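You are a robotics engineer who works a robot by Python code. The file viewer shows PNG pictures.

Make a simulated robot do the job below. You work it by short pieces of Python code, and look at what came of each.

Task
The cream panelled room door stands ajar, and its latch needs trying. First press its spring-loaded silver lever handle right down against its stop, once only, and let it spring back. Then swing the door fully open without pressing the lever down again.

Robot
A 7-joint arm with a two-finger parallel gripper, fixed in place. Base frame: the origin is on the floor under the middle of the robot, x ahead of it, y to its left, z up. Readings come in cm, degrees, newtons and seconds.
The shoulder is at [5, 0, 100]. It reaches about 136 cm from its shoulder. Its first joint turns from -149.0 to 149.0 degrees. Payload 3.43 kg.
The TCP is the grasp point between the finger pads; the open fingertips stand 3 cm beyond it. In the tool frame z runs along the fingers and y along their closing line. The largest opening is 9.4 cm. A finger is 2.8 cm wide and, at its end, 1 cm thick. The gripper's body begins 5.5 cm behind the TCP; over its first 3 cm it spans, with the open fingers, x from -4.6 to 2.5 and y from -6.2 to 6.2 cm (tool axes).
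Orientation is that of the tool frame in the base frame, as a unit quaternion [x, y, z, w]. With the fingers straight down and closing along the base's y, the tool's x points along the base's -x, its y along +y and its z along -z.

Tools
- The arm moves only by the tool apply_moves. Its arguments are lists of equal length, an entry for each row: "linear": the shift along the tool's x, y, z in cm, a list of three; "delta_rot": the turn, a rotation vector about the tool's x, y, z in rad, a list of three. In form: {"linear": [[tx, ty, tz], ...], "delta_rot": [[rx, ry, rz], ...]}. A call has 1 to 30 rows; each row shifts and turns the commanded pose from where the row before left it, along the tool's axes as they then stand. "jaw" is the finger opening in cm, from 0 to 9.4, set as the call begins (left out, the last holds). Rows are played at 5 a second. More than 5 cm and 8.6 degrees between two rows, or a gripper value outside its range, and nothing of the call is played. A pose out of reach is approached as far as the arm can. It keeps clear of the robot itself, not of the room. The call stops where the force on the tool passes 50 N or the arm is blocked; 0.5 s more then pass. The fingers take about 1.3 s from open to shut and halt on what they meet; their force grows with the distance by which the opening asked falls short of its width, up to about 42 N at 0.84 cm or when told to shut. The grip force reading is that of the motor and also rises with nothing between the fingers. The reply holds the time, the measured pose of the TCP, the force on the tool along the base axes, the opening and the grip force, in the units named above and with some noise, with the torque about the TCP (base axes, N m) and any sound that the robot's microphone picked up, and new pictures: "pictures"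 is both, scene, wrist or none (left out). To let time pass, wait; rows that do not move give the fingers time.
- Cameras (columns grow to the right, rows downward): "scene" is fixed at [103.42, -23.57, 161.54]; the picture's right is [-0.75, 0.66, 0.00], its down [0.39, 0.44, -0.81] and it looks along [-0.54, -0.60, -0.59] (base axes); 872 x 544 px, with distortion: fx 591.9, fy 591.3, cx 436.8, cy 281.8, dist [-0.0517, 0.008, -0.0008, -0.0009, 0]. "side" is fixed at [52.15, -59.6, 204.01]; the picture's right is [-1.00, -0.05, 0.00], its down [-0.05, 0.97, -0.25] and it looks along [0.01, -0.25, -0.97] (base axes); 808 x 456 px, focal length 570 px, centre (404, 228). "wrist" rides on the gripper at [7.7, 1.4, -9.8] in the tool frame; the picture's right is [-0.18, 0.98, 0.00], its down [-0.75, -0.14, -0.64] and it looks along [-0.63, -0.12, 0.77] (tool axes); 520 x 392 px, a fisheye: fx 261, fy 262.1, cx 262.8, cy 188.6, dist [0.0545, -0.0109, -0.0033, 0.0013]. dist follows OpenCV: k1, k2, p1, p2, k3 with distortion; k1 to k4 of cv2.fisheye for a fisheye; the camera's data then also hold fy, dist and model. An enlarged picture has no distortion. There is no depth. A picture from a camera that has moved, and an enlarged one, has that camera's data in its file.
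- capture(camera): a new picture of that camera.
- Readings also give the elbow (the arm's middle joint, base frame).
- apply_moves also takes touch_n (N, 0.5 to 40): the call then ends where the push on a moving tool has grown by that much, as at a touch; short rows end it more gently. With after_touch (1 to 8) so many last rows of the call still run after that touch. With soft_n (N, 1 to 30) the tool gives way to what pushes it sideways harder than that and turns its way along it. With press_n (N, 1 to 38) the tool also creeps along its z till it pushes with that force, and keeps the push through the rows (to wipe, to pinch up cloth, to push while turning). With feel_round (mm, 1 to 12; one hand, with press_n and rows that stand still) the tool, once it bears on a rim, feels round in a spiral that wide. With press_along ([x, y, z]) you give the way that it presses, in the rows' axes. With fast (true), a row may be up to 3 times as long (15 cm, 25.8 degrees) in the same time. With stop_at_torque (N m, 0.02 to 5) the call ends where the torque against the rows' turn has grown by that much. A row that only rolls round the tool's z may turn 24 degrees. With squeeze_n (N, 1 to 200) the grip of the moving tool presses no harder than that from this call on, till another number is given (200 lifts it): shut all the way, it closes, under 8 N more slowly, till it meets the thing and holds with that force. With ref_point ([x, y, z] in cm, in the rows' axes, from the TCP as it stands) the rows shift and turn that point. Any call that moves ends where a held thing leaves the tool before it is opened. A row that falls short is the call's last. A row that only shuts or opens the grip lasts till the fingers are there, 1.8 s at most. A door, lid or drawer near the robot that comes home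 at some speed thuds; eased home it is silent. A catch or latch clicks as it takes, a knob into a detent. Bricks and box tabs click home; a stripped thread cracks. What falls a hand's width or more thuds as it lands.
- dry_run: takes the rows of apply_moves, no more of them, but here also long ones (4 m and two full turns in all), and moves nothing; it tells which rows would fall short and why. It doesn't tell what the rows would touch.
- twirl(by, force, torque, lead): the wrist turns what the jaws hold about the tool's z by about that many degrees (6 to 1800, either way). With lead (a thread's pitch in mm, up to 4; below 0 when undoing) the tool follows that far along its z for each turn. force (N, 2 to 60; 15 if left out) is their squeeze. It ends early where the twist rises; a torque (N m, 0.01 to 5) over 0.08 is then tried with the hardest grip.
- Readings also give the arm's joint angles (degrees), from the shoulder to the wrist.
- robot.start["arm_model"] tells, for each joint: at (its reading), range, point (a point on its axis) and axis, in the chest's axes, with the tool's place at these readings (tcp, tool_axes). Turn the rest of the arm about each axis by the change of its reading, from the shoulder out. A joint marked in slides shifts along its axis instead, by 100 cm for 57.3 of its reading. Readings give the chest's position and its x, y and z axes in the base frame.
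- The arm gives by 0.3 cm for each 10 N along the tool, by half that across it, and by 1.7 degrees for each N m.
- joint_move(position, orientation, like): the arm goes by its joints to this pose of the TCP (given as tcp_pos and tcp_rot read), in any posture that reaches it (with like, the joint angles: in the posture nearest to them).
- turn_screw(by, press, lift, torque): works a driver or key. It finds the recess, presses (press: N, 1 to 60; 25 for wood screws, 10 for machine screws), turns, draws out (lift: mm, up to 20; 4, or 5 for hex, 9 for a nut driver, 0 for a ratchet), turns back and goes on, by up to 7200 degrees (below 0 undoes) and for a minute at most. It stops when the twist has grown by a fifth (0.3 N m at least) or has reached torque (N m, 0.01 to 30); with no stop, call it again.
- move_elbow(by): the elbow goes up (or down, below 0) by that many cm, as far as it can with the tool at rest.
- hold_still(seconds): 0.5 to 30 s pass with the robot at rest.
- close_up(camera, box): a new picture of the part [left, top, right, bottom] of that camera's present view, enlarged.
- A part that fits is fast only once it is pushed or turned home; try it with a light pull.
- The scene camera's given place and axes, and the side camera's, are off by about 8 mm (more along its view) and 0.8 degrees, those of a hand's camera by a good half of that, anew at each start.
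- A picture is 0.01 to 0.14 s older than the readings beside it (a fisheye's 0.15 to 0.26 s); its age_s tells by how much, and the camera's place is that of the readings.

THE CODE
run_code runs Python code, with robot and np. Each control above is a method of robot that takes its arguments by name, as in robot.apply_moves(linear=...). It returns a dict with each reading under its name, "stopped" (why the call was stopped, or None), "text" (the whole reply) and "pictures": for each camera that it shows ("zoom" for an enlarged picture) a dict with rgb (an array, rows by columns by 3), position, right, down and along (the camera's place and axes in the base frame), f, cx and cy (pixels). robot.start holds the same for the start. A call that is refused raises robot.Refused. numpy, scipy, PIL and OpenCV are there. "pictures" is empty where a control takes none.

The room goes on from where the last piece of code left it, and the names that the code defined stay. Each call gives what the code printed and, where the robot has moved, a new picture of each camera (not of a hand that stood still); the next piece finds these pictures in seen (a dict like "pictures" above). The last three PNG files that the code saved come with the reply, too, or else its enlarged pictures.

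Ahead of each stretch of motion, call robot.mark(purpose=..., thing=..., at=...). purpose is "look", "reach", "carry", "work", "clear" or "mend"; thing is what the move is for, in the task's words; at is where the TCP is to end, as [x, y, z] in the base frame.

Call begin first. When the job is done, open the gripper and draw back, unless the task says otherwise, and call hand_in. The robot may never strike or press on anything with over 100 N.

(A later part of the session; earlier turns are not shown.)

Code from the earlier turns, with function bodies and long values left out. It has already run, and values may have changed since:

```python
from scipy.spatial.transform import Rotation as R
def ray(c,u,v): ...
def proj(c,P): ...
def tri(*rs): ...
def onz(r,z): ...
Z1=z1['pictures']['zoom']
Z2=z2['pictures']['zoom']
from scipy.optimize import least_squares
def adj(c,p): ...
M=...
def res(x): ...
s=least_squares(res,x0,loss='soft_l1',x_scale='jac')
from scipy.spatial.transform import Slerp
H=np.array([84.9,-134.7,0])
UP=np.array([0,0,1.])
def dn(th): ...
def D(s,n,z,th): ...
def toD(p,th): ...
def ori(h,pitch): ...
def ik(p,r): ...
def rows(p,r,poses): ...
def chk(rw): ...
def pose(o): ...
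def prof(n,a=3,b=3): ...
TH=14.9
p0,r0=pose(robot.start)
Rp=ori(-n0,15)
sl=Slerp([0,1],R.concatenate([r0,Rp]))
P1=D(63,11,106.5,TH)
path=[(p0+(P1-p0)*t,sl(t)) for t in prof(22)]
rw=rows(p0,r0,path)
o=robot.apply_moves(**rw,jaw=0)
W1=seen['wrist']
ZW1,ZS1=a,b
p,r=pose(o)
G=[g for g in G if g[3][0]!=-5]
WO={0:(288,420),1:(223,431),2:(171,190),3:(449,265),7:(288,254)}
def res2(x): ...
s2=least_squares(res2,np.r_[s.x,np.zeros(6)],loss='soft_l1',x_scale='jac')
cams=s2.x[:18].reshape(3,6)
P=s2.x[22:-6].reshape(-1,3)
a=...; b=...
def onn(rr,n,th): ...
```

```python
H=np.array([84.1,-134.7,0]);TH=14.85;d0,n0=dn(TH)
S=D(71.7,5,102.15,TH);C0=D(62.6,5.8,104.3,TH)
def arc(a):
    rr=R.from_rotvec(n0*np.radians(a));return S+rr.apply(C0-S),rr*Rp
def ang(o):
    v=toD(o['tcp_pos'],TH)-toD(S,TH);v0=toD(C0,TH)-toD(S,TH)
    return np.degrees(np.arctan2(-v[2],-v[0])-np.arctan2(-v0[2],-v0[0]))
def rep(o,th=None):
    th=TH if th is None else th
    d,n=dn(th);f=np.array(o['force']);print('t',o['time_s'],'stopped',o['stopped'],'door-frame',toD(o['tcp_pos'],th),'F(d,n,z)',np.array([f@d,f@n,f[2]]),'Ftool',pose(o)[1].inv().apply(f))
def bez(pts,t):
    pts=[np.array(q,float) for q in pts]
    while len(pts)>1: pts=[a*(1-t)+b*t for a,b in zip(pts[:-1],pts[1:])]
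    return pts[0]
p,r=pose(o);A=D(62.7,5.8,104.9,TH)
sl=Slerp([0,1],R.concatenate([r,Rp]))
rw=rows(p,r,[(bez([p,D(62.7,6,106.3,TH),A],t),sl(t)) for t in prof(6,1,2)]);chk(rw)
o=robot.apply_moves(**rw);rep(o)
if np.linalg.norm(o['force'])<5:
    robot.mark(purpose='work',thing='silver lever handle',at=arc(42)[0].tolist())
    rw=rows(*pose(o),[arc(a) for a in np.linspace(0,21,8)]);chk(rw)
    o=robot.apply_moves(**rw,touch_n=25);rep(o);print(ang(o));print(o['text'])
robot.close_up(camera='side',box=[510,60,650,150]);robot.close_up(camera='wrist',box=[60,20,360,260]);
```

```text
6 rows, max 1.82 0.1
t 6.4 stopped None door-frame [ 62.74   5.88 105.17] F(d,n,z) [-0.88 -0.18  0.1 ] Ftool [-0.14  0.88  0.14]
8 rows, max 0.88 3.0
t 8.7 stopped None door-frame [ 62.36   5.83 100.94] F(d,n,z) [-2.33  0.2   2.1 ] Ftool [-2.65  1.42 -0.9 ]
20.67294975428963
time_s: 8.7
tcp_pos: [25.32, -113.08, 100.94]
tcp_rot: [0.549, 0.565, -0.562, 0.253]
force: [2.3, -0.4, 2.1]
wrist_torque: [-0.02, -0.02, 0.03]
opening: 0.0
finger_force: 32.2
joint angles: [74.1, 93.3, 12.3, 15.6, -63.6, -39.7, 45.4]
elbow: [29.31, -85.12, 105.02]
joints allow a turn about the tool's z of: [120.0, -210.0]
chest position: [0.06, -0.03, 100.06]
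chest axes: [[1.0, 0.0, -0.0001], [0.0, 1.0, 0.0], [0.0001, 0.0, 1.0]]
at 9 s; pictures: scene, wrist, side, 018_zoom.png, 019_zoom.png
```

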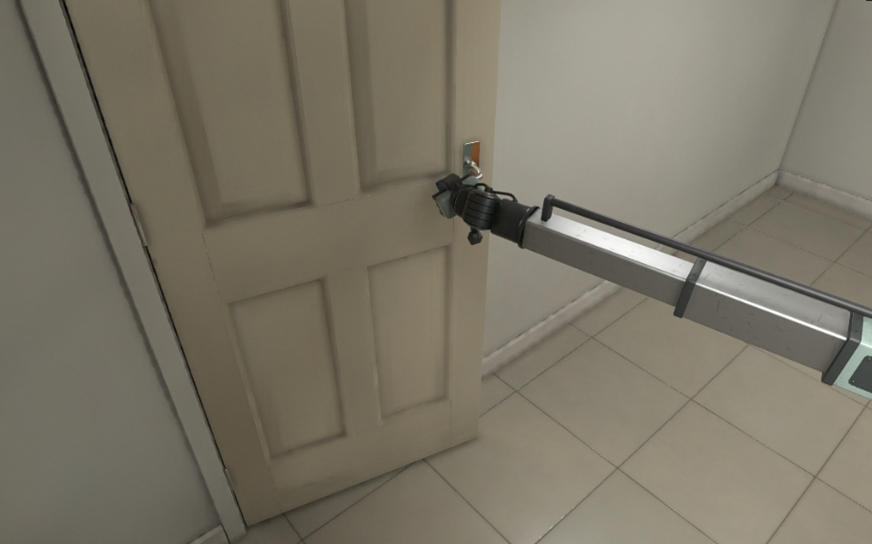

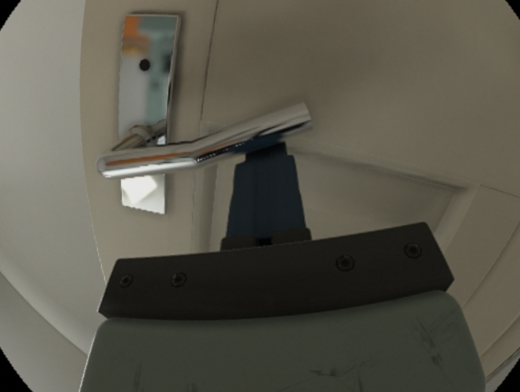

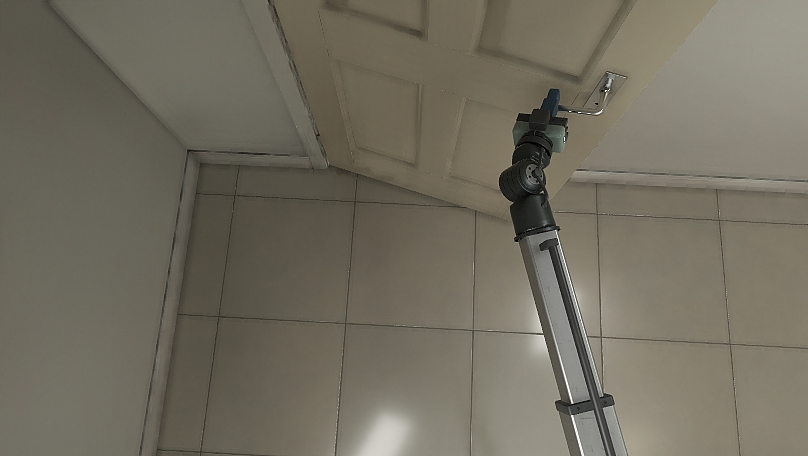

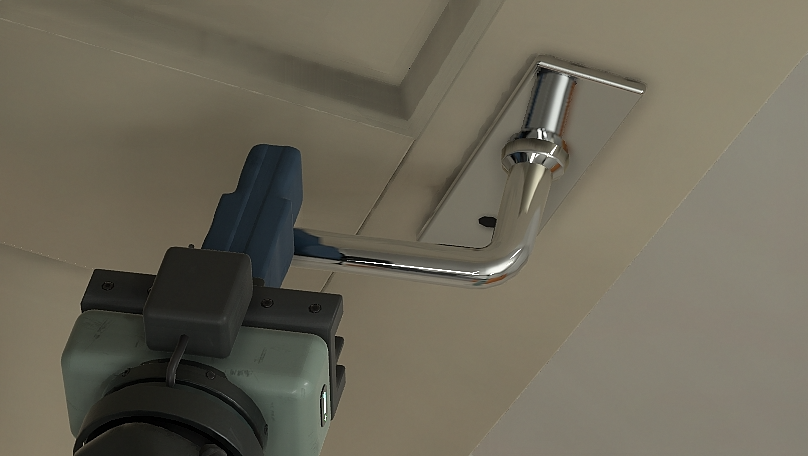

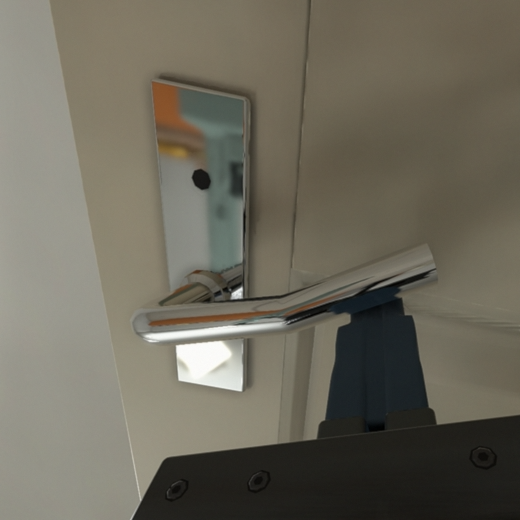

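```python
rw=rows(*arc(21),[arc(a) for a in np.linspace(22.3,60,30)]);chk(rw)
o=robot.apply_moves(**rw,touch_n=8);rep(o);print(ang(o));print(o['text'])
robot.close_up(camera='side',box=[510,60,650,150]);ZW2=robot.close_up(camera='wrist',box=[60,20,360,260])['pictures']['zoom']
```

```text
30 rows, max 0.21 1.3
t 12.8 stopped stopped in row 18: the force on the tool changed by as much as was asked; the commanded pose now lies on the row's line, as far along as the tool got door-frame [63.16  5.86 97.82] F(d,n,z) [-1.8  -0.56  2.  ] Ftool [-2.75 -0.02 -0.15]
40.1819267007209
time_s: 12.8
tcp_pos: [24.55, -112.85, 97.82]
tcp_rot: [-0.451, -0.625, 0.626, -0.119]
force: [1.6, -1.0, 2.0]
wrist_torque: [-0.02, 0.05, 0.01]
opening: 0.0
finger_force: 32.4
joint angles: [73.6, 90.9, 12.4, 15.7, -73.0, -42.9, 33.3]
elbow: [30.0, -85.18, 101.46]
joints allow a turn about the tool's z of: [140.0, -200.0]
chest position: [0.07, -0.03, 100.06]
chest axes: [[1.0, 0.0, -0.0001], [0.0, 1.0, 0.0], [0.0001, 0.0, 1.0]]
stopped in row 18: the force on the tool changed by as much as was asked; the commanded pose now lies on the row's line, as far along as the tool got
at 13 s; pictures: scene, wrist, side, 022_zoom.png, 023_zoom.png
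```

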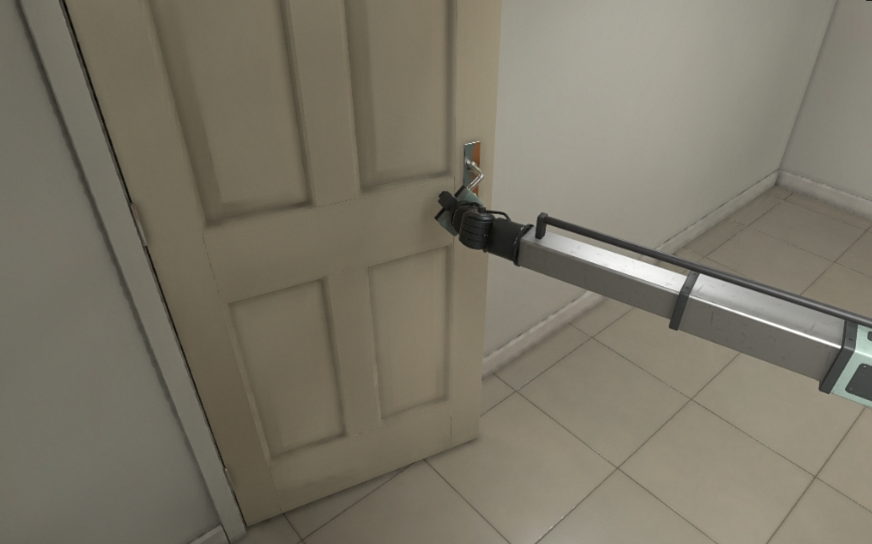

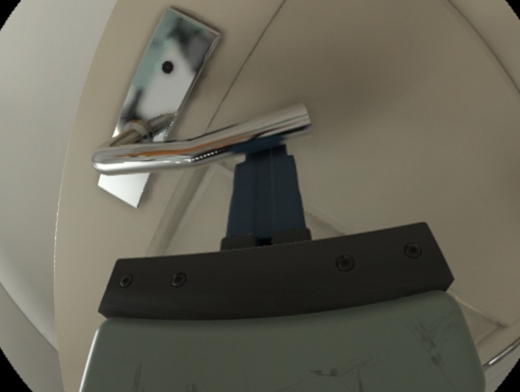

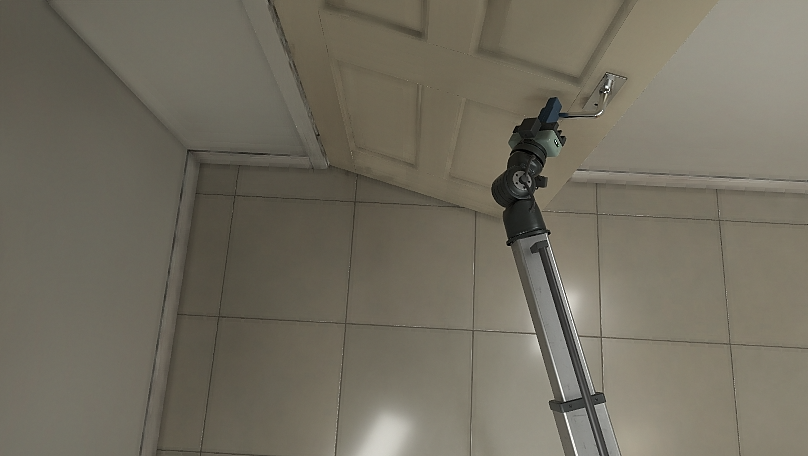

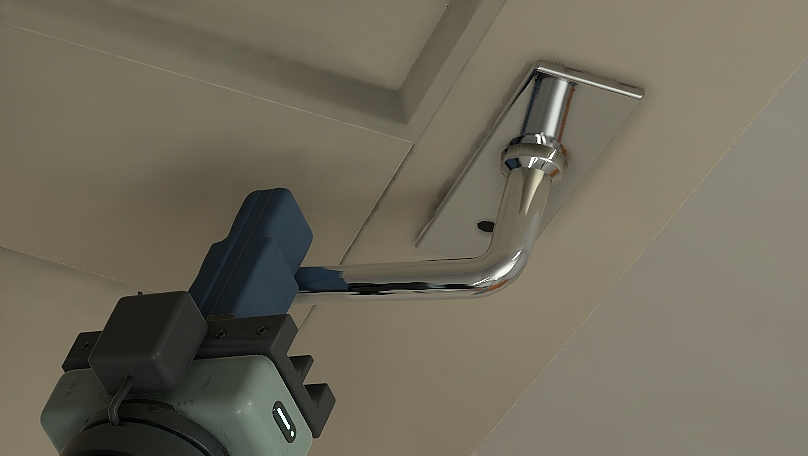

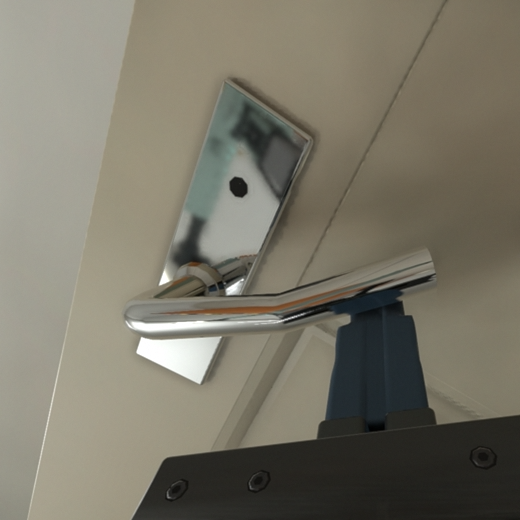

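```python
TH2=15.1;d2,n2=dn(TH2)
Rg=ori(-d2,20);PG=D(83.8,-2.0,114,TH2)
rel=[arc(a) for a in (36,28,20,12,4)]+[(D(63.1,6.0,105.2,TH),arc(0)[1]),(D(63.8,6.6,106.8,TH),Rp)]
pa,ra=rel[-1]
ctrl=[pa,D(70,13,112,TH2),D(89,15,114,TH2),PG]
ts=prof(16,2,2)
def yawori(t):
    h=-n2*np.cos(t*np.pi/2)-d2*np.sin(t*np.pi/2);return ori(h,15+5*t)
go=[(bez(ctrl,t),yawori(t)) for t in ts]
pts=[(x,y,z) for x in(-1.4,1.4) for y in(-6.3,-4.7,4.7,6.3) for z in(3,1.5,0,-2,-4,-5.5)]+[(x,y,z) for x in(-5,3) for y in(-7.5,-4,0,4,7.5) for z in(-5.5,-9,-12)]+[(10,y,-7) for y in(-1,4)]
def clr(q,r,th):
    Q=np.array([toD(v,th) for v in q+r.apply(pts)])
    ds=np.maximum(Q[:,0]-77.9,0);dn_=np.maximum(np.maximum(Q[:,1],-4.4-Q[:,1]),0)
    return np.hypot(ds,dn_).min()
for q,r in go: print(toD(q,TH2),round(clr(q,r,TH2),1),ik(q,r))
rw=rows(*pose(o),rel+go);chk(rw);print(robot.dry_run(**rw)['text'])
```

```text
[ 64.29   6.79 107.17] 3.3 [ 75.97  97.39  96.23 -49.86 -34.96  51.75]
[ 65.33   7.68 107.87] 3.7 [ 77.08  98.01  94.5  -42.51 -31.68  43.94]
[ 67.15   8.86 108.84] 4.3 [ 79.03  98.89  92.19 -28.07 -27.87  28.88]
[ 69.2    9.83 109.71] 4.7 [ 81.31  99.72  90.33  -9.85 -26.17  10.1 ]
[ 71.4   10.57 110.5 ] 4.9 [ 83.84 100.46  89.03   9.37 -27.24  -9.61]
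[ 73.66  11.03 111.2 ] 4.9 [ 86.53 101.08  88.36  25.93 -30.93 -26.63]
[ 75.92  11.2  111.82] 4.8 [ 89.27 101.56  88.38  38.43 -36.45 -39.59]
[ 78.08  11.04 112.35] 4.9 [ 91.92 101.89  89.13  47.47 -43.02 -49.12]
[ 80.07  10.52 112.8 ] 5.0 [ 94.36 102.06  90.61  54.01 -50.08 -56.23]
[ 81.8    9.6  113.18] 5.1 [ 96.5  102.08  92.82  58.82 -57.26 -61.73]
[ 83.19   8.25 113.48] 5.1 [ 98.24 101.97  95.72  62.41 -64.33 -66.16]
[ 84.17   6.45 113.71] 4.8 [ 99.53 101.74  99.28  65.1  -71.14 -69.85]
[ 84.65   4.16 113.87] 4.6 [100.35 101.42 103.47  67.09 -77.61 -73.05]
[ 84.56   1.36 113.97] 3.9 [100.68 101.02 108.29  68.53 -83.7  -75.91]
[ 84.13  -0.82 114.  ] 3.3 [100.65 100.72 111.84  69.23 -87.54 -77.67]
[ 83.8  -2.  114. ] 3.5 [100.55 100.56 113.72  69.52 -89.39 -78.53]
23 rows, max 2.81 8.0
every row is in reach
at 13 s; pictures: scene, wrist, side
```

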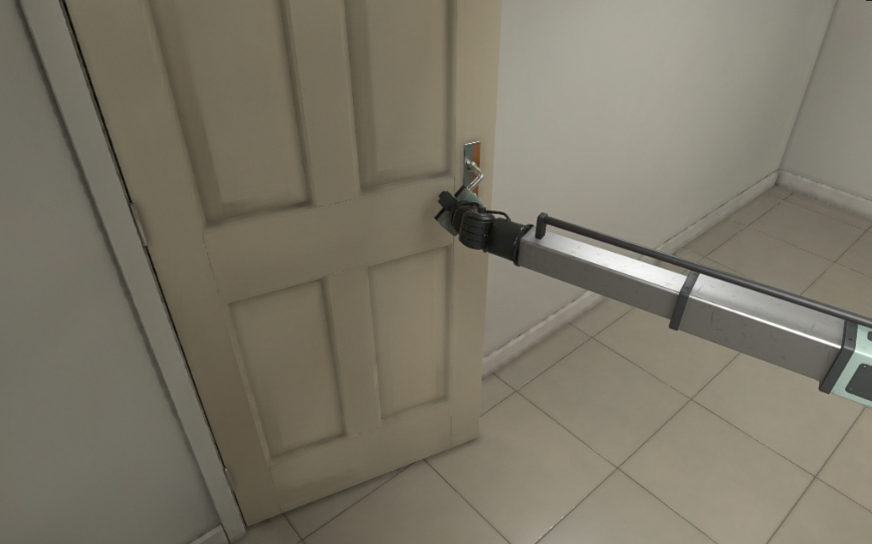

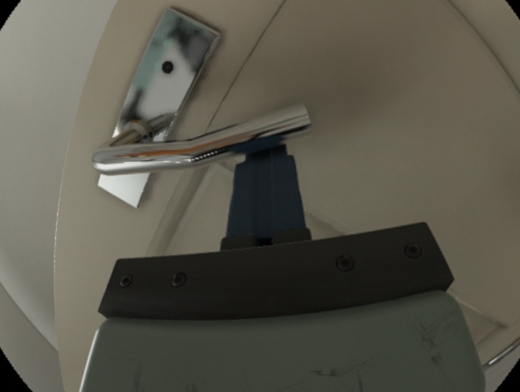

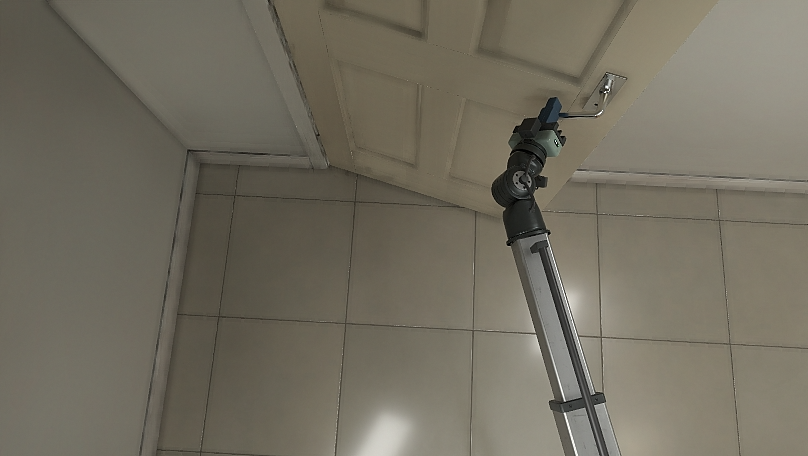

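```python
robot.mark(purpose='clear',thing='silver lever handle',at=pa.tolist())
rw=rows(*pose(o),rel);chk(rw)
o=robot.apply_moves(**rw);rep(o);print(o['text'])
ZS3=robot.close_up(camera='side',box=[510,60,650,150])['pictures']['zoom'];ZW3=robot.close_up(camera='wrist',box=[60,0,360,240])['pictures']['zoom']
```

```text
7 rows, max 1.85 8.0
t 14.6 stopped None door-frame [ 63.89   6.54 106.84] F(d,n,z) [0.47 0.6  0.4 ] Ftool [-0.23 -0.48 -0.68]
time_s: 14.6
tcp_pos: [24.02, -112.0, 106.84]
tcp_rot: [0.629, 0.485, -0.486, 0.366]
force: [-0.3, 0.7, 0.4]
wrist_torque: [-0.02, -0.02, -0.01]
opening: 0.0
finger_force: 32.2
joint angles: [75.5, 97.1, 12.0, 15.1, -53.0, -37.0, 54.5]
elbow: [27.06, -83.93, 110.73]
joints allow a turn about the tool's z of: [110.0, -220.0]
chest position: [0.06, -0.03, 100.06]
chest axes: [[1.0, 0.0, 0.0], [0.0, 1.0, 0.0], [0.0, 0.0, 1.0]]
heard: thud
at 15 s; pictures: scene, wrist, side, 028_zoom.png, 029_zoom.png
```

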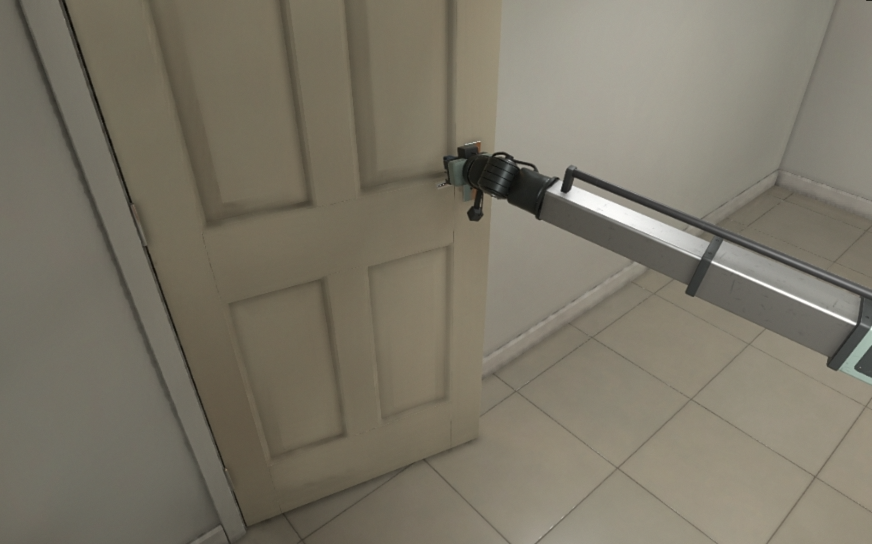

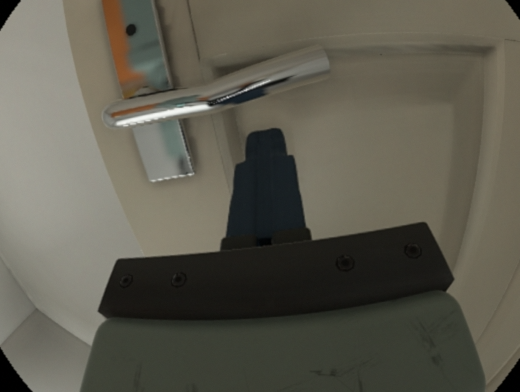

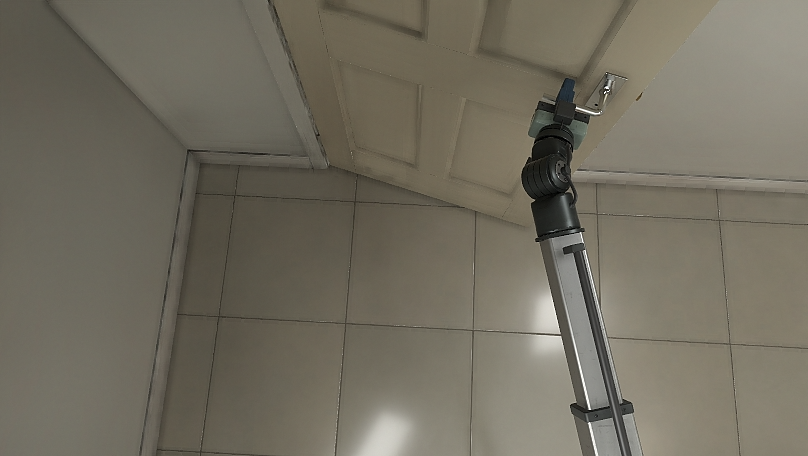

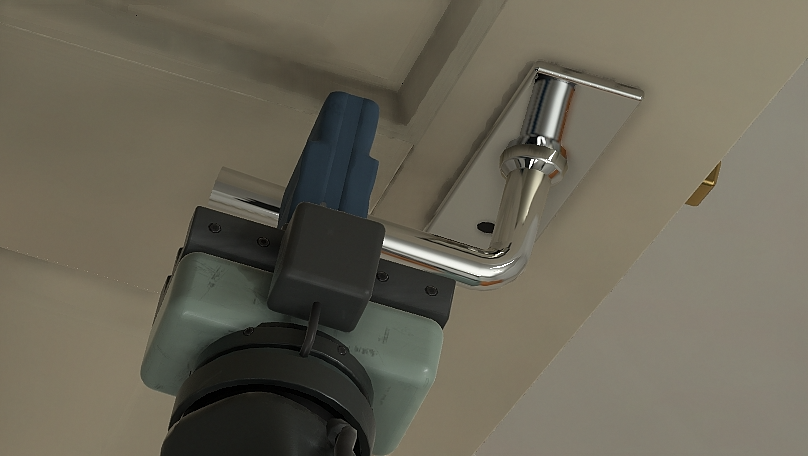

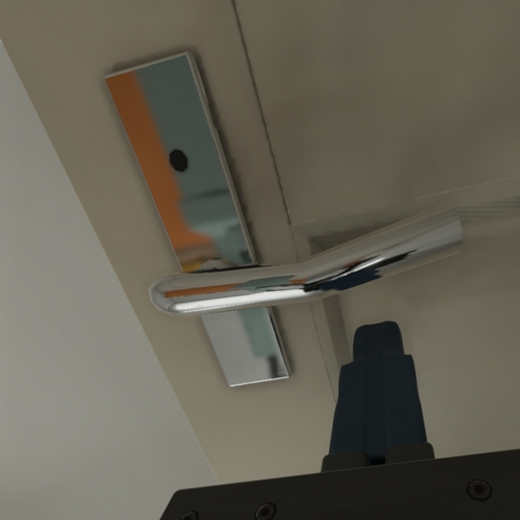

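```python
p,r=pose(o);ctrl[0]=p
go=[(bez(ctrl,t),yawori(t)) for t in prof(17,2,2)]
robot.mark(purpose='reach',thing='free edge of the room door',at=D(76.3,-2,113,TH2).tolist())
rw=rows(p,r,go);chk(rw)
o=robot.apply_moves(**rw,jaw=9.4);rep(o,TH2);print(o['text'])
ZS4=robot.close_up(camera='side',box=[590,0,790,130])['pictures']['zoom'];ZW4=robot.close_up(camera='wrist',box=[130,0,390,220])['pictures']['zoom']
```

```text
17 rows, max 2.68 6.01
t 18.4 stopped None door-frame [ 83.65  -1.99 113.94] F(d,n,z) [-0.19 -1.09  0.8 ] Ftool [-0.81 -1.09 -0.1 ]
time_s: 18.4
tcp_pos: [2.82, -114.83, 113.94]
tcp_rot: [0.105, 0.811, -0.074, 0.571]
force: [-0.1, -1.1, 0.8]
wrist_torque: [-0.01, -0.01, 0.0]
opening: 9.34
finger_force: 0.1
joint angles: [100.5, 100.5, 17.2, 19.4, 69.8, -89.6, -78.7]
elbow: [-13.56, -100.51, 118.98]
joints allow a turn about the tool's z of: [250.0, -90.0]
chest position: [0.06, -0.03, 100.06]
chest axes: [[1.0, 0.0, 0.0], [0.0, 1.0, 0.0], [0.0, 0.0, 1.0]]
at 18 s; pictures: scene, wrist, side, 032_zoom.png, 033_zoom.png
```

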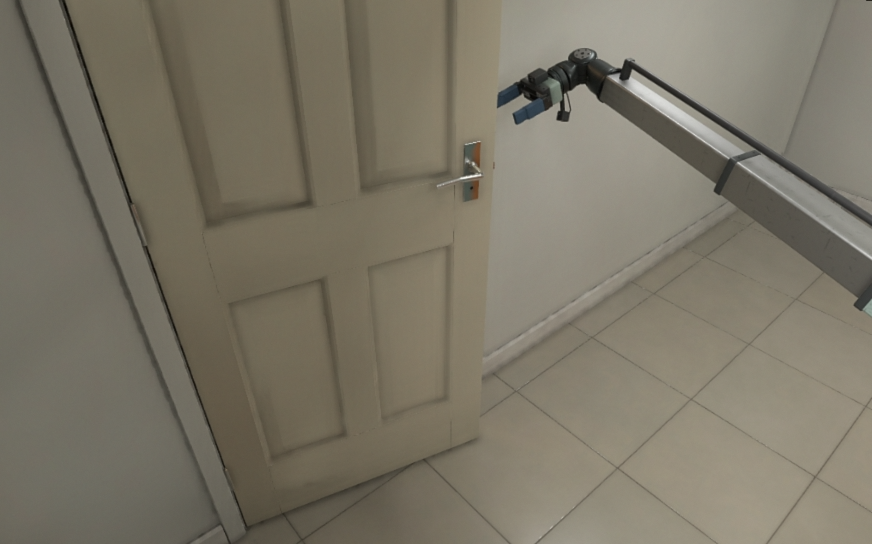

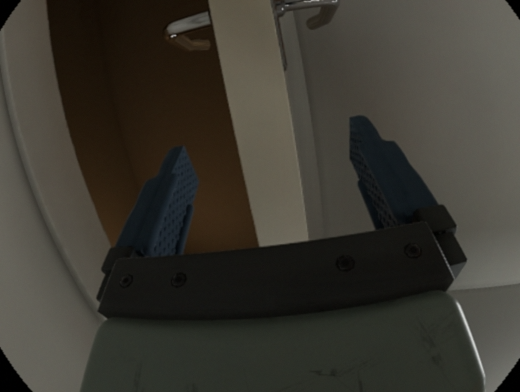

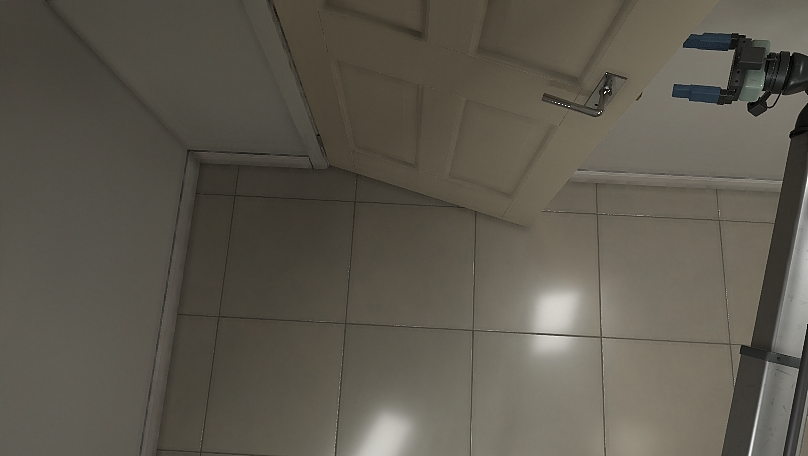

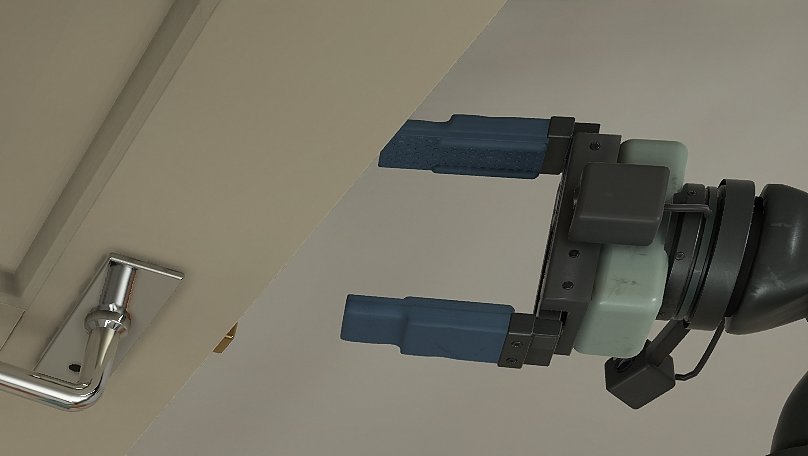

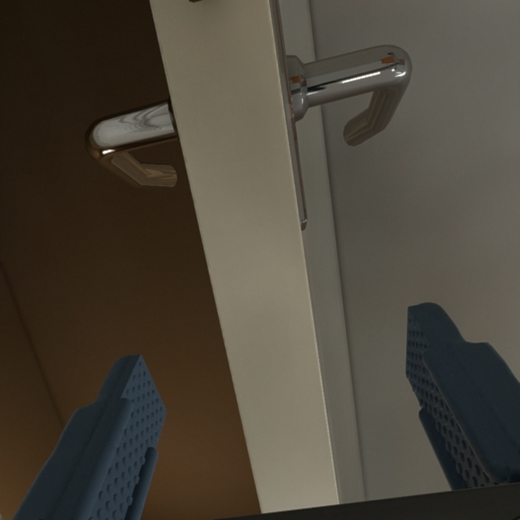

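```python
def ons(rr,s_,th):
    o_,d_=rr;dd=dn(th)[0];return toD(o_+d_*((s_-(o_-H)@dd)/(d_@dd)),th)
for uv in [(152,10),(205,260),(260,510),(271,10),(306,260),(338,500)]: print(uv,ons(ray(ZW4,*uv),77.85,TH2))
p,r=pose(o)
for t in [(1,4.67,3),(1,-4.67,3)]: print(proj(ZW4,p+r.apply(t)))
def sw(th): 
    return D(76.0,-1.8,113,th),ori(-dn(th)[0],20)
print(robot.dry_run(**rows(p,r,[sw(t) for t in np.linspace(15.1,111,25)]))['text'])
```

```text
(152, 10) [ 77.85  -4.14 100.92]
(205, 260) [ 77.85  -4.14 108.97]
(260, 510) [ 77.85  -4.04 120.94]
(271, 10) [ 77.85  -0.15 101.73]
(306, 260) [ 77.85  -0.09 109.69]
(338, 500) [ 77.85  -0.09 120.91]
[[401.31 313.88]]
[[139.08 358.42]]
would fall short: row 25 (row 25: joint 3, 4 at its end (1 is at the shoulder); short by 4.1 cm and 3.0 degrees; no clear posture reaches the last pose from here)
at 18 s; pictures: scene, wrist, side
```

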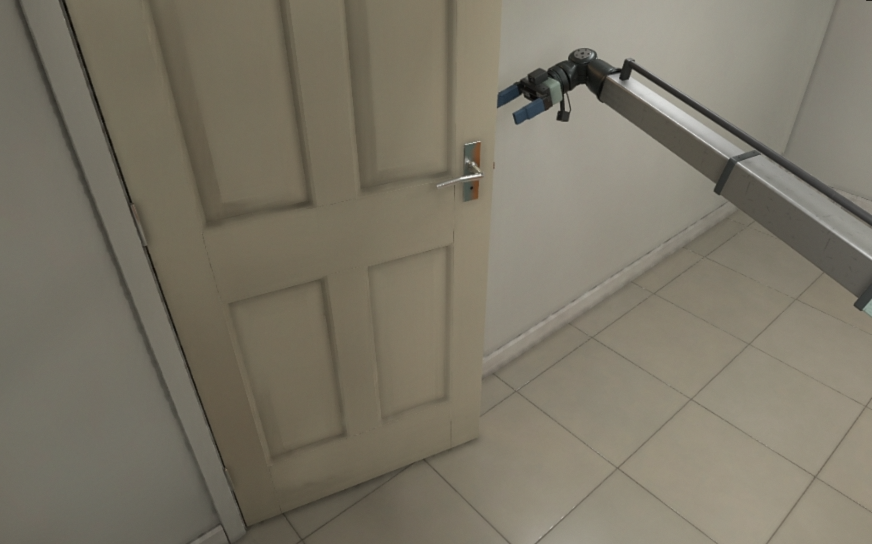

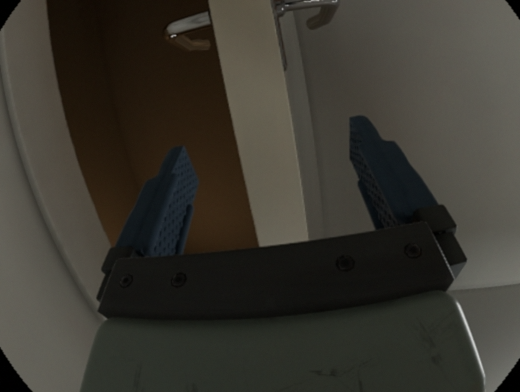

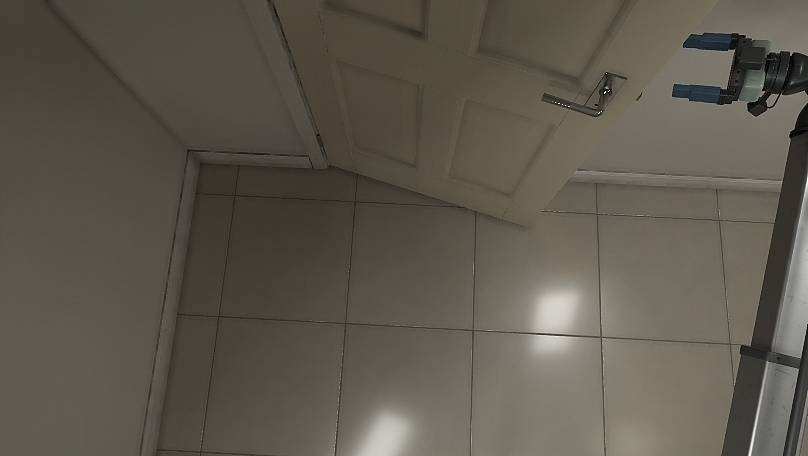

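```python
def sw(th): return D(76.2,-2.15,113,th),ori(-dn(th)[0],20)
p,r=pose(o);q,rq=sw(TH2);sl=Slerp([0,1],R.concatenate([r,rq]))
rw=rows(p,r,[(p+(q-p)*t,sl(t)) for t in prof(6,1,2)]);chk(rw)
o=robot.apply_moves(**rw);rep(o,TH2)
if np.linalg.norm(o['force'])<4 and not o['stopped']:
    o=robot.apply_moves(linear=[[0,0,0]],delta_rot=[[0,0,0]],jaw=0,squeeze_n=14);rep(o,TH2)
print(o['text'])
robot.close_up(camera='side',box=[590,0,790,130]);
```

```text
6 rows, max 1.67 0.1
t 19.9 stopped None door-frame [ 76.26  -2.02 113.09] F(d,n,z) [-0.05 -0.19 -0.6 ] Ftool [ 0.54 -0.19  0.26]
t 23.7 stopped None door-frame [ 76.26  -1.98 113.08] F(d,n,z) [-0.16  0.56  0.1 ] Ftool [-0.15  0.56  0.11]
time_s: 23.7
tcp_pos: [9.96, -116.75, 113.08]
tcp_rot: [0.108, 0.814, -0.077, 0.565]
force: [0.3, 0.5, 0.1]
mean force: [0.01, -0.25, 0.02]
wrist_torque: [0.0, 0.01, 0.0]
opening: 4.47
finger_force: 12.4
joint angles: [96.7, 100.0, 17.5, 19.4, 68.3, -85.5, -77.7]
elbow: [-6.86, -102.24, 118.08]
joints allow a turn about the tool's z of: [250.0, -90.0]
chest position: [0.06, -0.03, 100.06]
chest axes: [[1.0, 0.0, 0.0], [0.0, 1.0, 0.0], [0.0, 0.0, 1.0]]
at 24 s; pictures: scene, wrist, side, 039_zoom.png
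```

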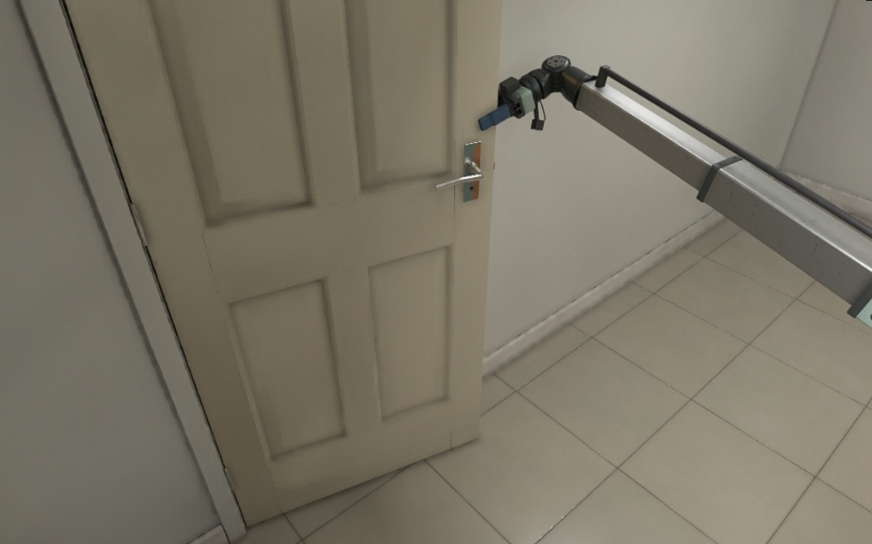

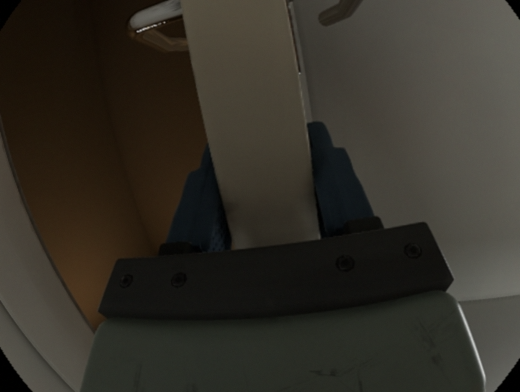

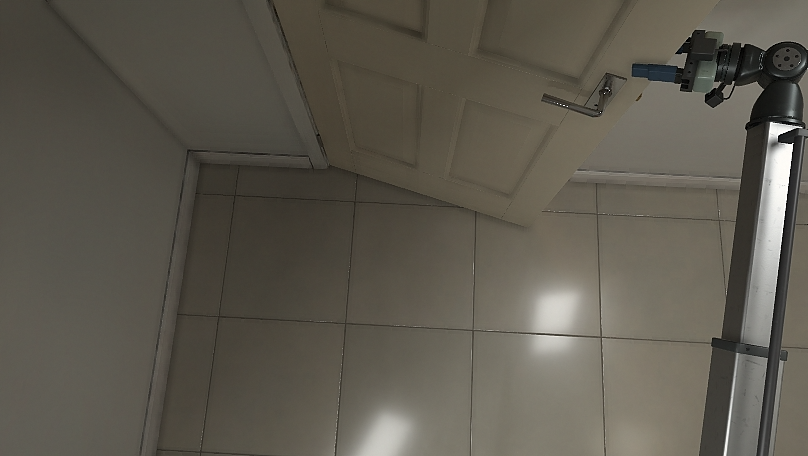

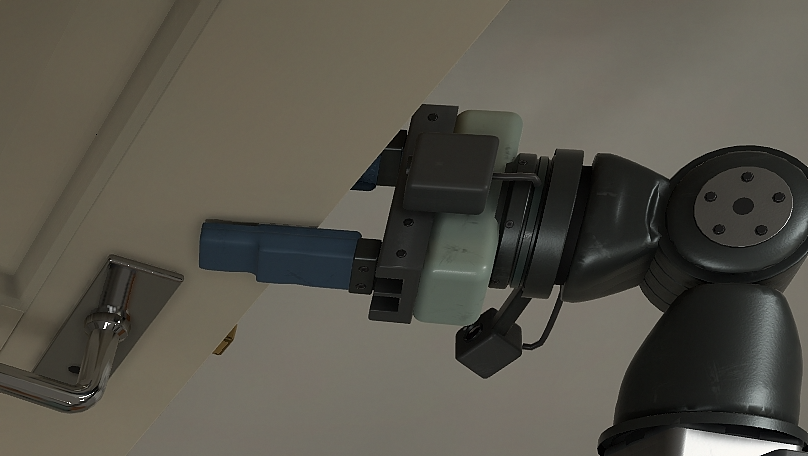

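```python
robot.mark(purpose='work',thing='cream panelled room door',at=sw(90)[0].tolist())
ths=TH2+(72-TH2)*prof(30,4,4)
rw=rows(*sw(TH2),[sw(t) for t in ths]);chk(rw)
def thof(o):
    v=np.array(o['tcp_pos'])-H;return np.degrees(np.arctan2(v[1],-v[0])+np.arctan2(2.0,76.2))
o=robot.apply_moves(**rw);print(thof(o));rep(o,thof(o));print(o['text'])
```

```text
30 rows, max 2.91 2.19
72.1118668279103
t 30.0 stopped None door-frame [ 76.11  -2.   112.86] F(d,n,z) [7.47 0.94 5.7 ] Ftool [-2.79  0.89 -8.98]
time_s: 30.0
tcp_pos: [58.82, -62.88, 112.86]
tcp_rot: [0.484, 0.661, -0.339, 0.462]
force: [-1.4, 7.4, 5.7]
wrist_torque: [-0.12, -0.12, -0.08]
opening: 4.47
finger_force: 12.3
joint angles: [43.1, 106.7, 4.6, 6.1, -39.2, -46.6, 40.1]
elbow: [46.14, -38.57, 117.05]
joints allow a turn about the tool's z of: [130.0, -210.0]
chest position: [0.05, 0.0, 100.06]
chest axes: [[1.0, 0.0, 0.0002], [0.0, 1.0, -0.0004], [-0.0002, 0.0004, 1.0]]
at 30 s; pictures: scene, wrist, side
```

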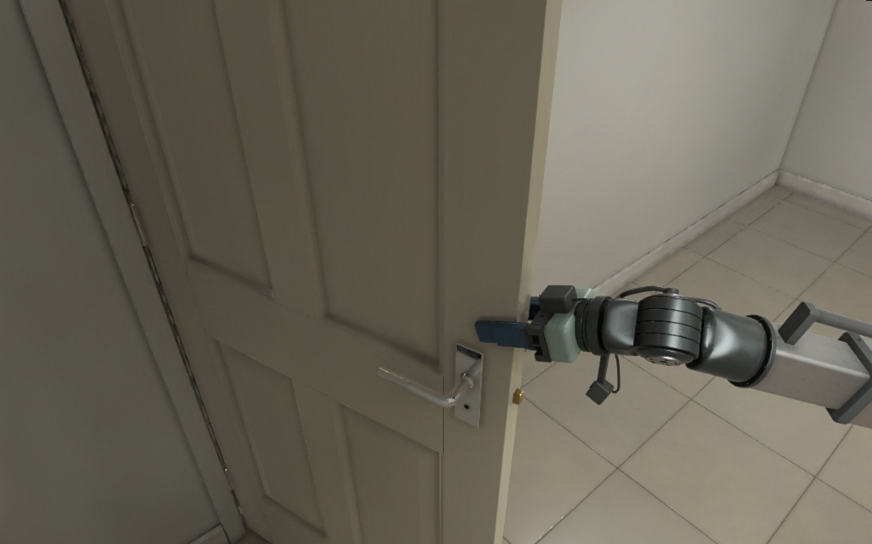

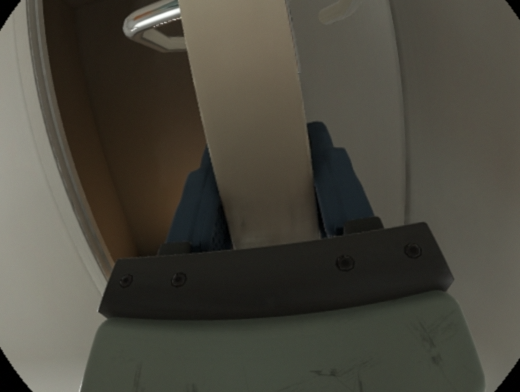

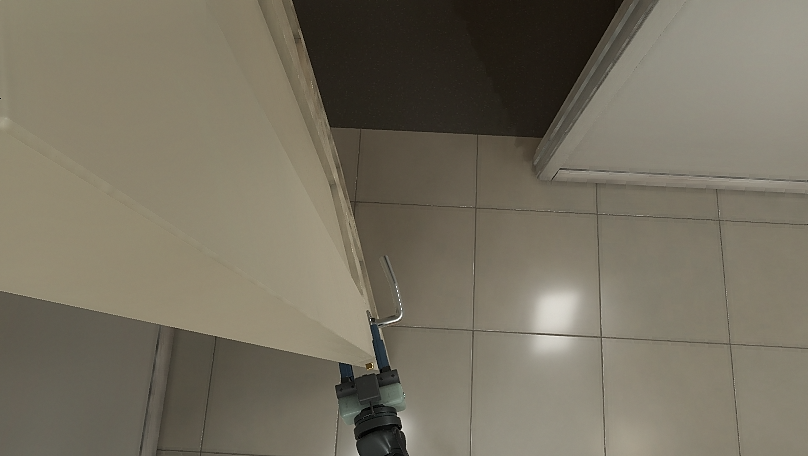

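```python
def sw2(th):
    k=min(1,(th-72)/6);return D(76.2+0.25*k,-2.15,113+0.08*k,th),ori(-dn(th)[0],20)
rw=rows(*sw(72),[sw2(t) for t in np.linspace(73.1,105,30)]);chk(rw)
o=robot.apply_moves(**rw,touch_n=8);print(thof(o));rep(o,thof(o));print(o['text'])
```

```text
30 rows, max 1.47 1.1
88.58321953693178
t 39.8 stopped stopped in row 16: the force on the tool changed by as much as was asked; the commanded pose now lies on the row's line, as far along as the tool got door-frame [ 76.13  -2.   112.83] F(d,n,z) [-2.89 -0.27  2.7 ] Ftool [-3.53 -0.25  1.8 ]
time_s: 39.8
tcp_pos: [80.22, -58.64, 112.83]
tcp_rot: [0.574, 0.584, -0.402, 0.41]
force: [-0.2, -2.9, 2.7]
wrist_torque: [0.06, 0.04, 0.04]
opening: 4.47
finger_force: 12.4
joint angles: [28.0, 103.0, 9.9, 11.4, -62.2, -68.4, 66.4]
elbow: [71.4, -35.18, 117.37]
joints allow a turn about the tool's z of: [100.0, -230.0]
chest position: [0.05, -0.03, 100.06]
chest axes: [[1.0, 0.0, 0.0001], [0.0, 1.0, 0.0], [-0.0001, 0.0, 1.0]]
stopped in row 16: the force on the tool changed by as much as was asked; the commanded pose now lies on the row's line, as far along as the tool got
at 40 s; pictures: scene, wrist, side
```

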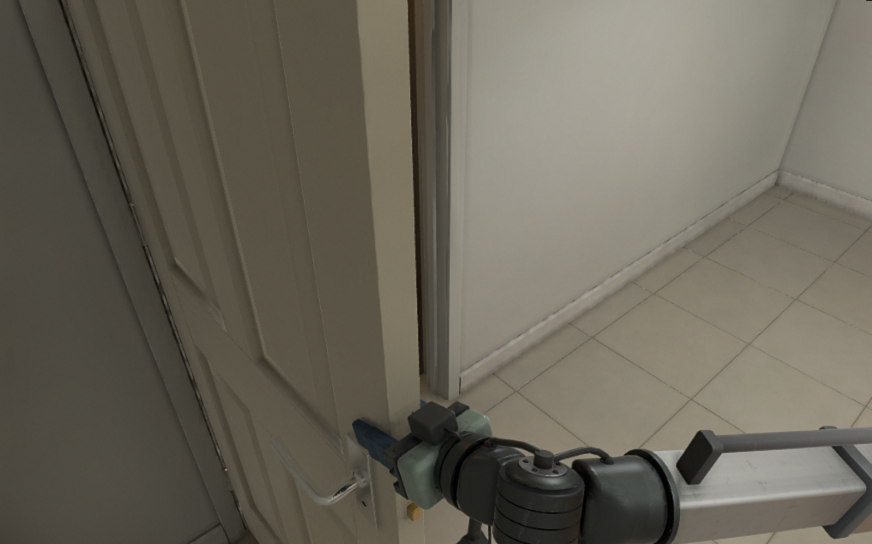

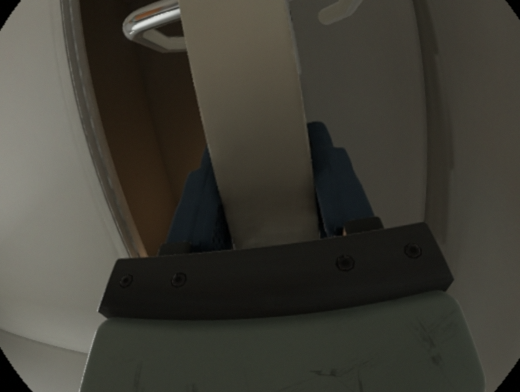

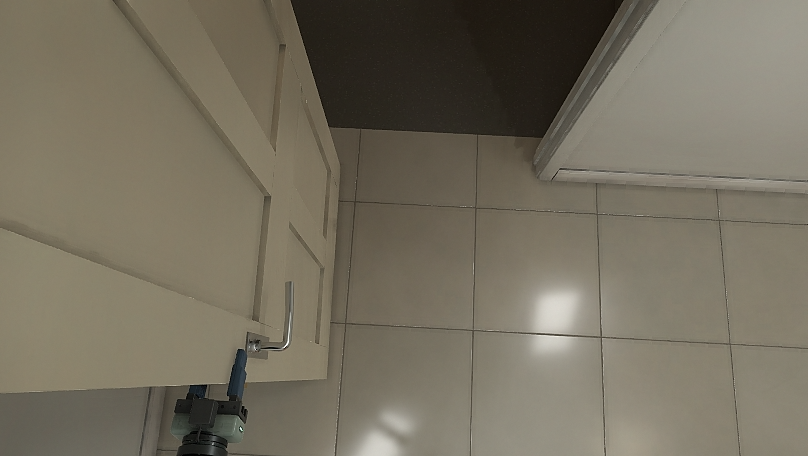

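```python
p,r=pose(o);t0=thof(o)
def about(p,r,da):
    rr=R.from_rotvec(-UP*np.radians(da));return H+rr.apply(p-H),rr*r
rw=rows(p,r,[about(p,r,0.2*(i+1)) for i in range(30)]);chk(rw)
o=robot.apply_moves(**rw,touch_n=10);print(t0,thof(o));rep(o,thof(o));print(o['text'])
```

```text
30 rows, max 0.27 0.2
88.58321953693178 94.79263740780713
t 46.2 stopped None door-frame [ 76.14  -2.   112.92] F(d,n,z) [ 0.27 -0.32  5.  ] Ftool [-4.61 -0.33 -1.96]
time_s: 46.2
tcp_pos: [88.47, -58.66, 112.92]
tcp_rot: [0.604, 0.553, -0.424, 0.388]
force: [-0.3, 0.3, 5.0]
wrist_torque: [-0.14, -0.19, -0.16]
opening: 4.47
finger_force: 11.8
joint angles: [25.1, 101.8, 12.5, 13.9, -65.7, -75.7, 71.5]
elbow: [81.41, -35.96, 117.62]
joints allow a turn about the tool's z of: [100.0, -240.0]
chest position: [0.04, -0.02, 100.06]
chest axes: [[1.0, 0.0, 0.0002], [0.0, 1.0, -0.0001], [-0.0002, 0.0001, 1.0]]
at 46 s; pictures: scene, wrist, side
```

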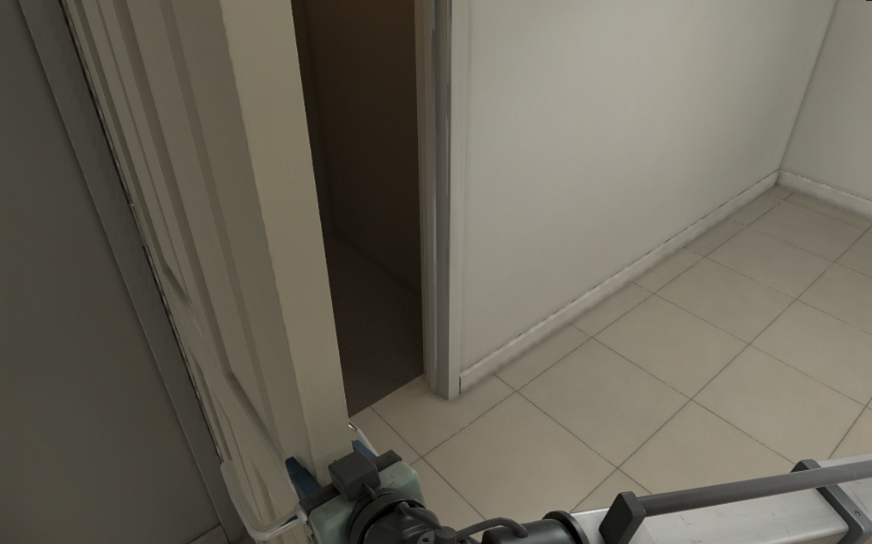

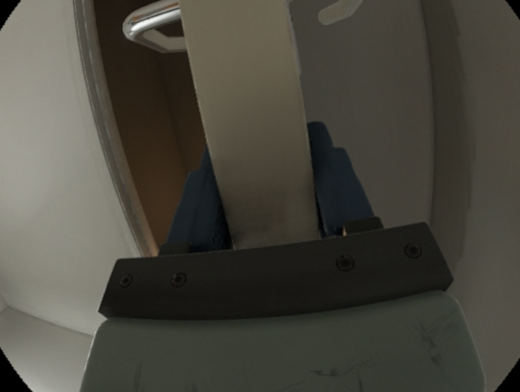

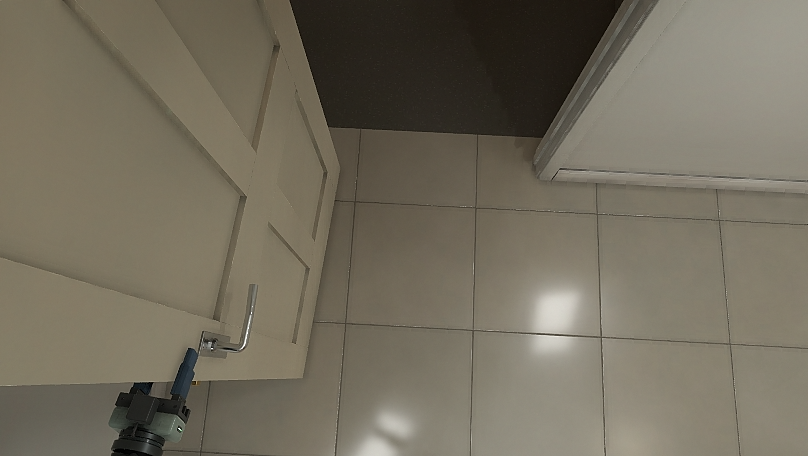

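```python
print('lever check, tool roll at stop',np.degrees((R.from_quat([-0.451,-0.625,0.626,-0.119])*Rp.inv()).as_rotvec()@n0))
p,r=pose(o);t0=thof(o)
rw=rows(p,r,[about(p,r,0.3*(i+1)) for i in range(30)]);chk(rw)
robot.mark(purpose='work',thing='cream panelled room door',at=about(p,r,6)[0].tolist())
o=robot.apply_moves(**rw,touch_n=11);print(t0,thof(o));rep(o,thof(o));print(o['text'])
```

```text
lever check, tool roll at stop 42.46364232041223
30 rows, max 0.4 0.3
94.79263740780713 99.80589782234922
t 50.6 stopped stopped in row 19: the force on the tool changed by as much as was asked; the commanded pose now lies on the row's line, as far along as the tool got door-frame [ 76.15  -2.   112.73] F(d,n,z) [ 1.25 -0.42  2.6 ] Ftool [-2.02 -0.42 -2.06]
time_s: 50.6
tcp_pos: [95.1, -59.32, 112.73]
tcp_rot: [0.627, 0.527, -0.439, 0.369]
force: [-0.2, 1.3, 2.6]
wrist_torque: [0.0, -0.05, -0.01]
opening: 4.47
finger_force: 12.0
joint angles: [23.6, 101.0, 14.7, 16.1, -67.4, -81.3, 74.8]
elbow: [89.23, -36.97, 117.46]
joints allow a turn about the tool's z of: [90.0, -240.0]
chest position: [0.05, -0.02, 100.06]
chest axes: [[1.0, 0.0, 0.0001], [0.0, 1.0, -0.0001], [-0.0001, 0.0001, 1.0]]
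stopped in row 19: the force on the tool changed by as much as was asked; the commanded pose now lies on the row's line, as far along as the tool got
at 51 s; pictures: scene, wrist, side
```

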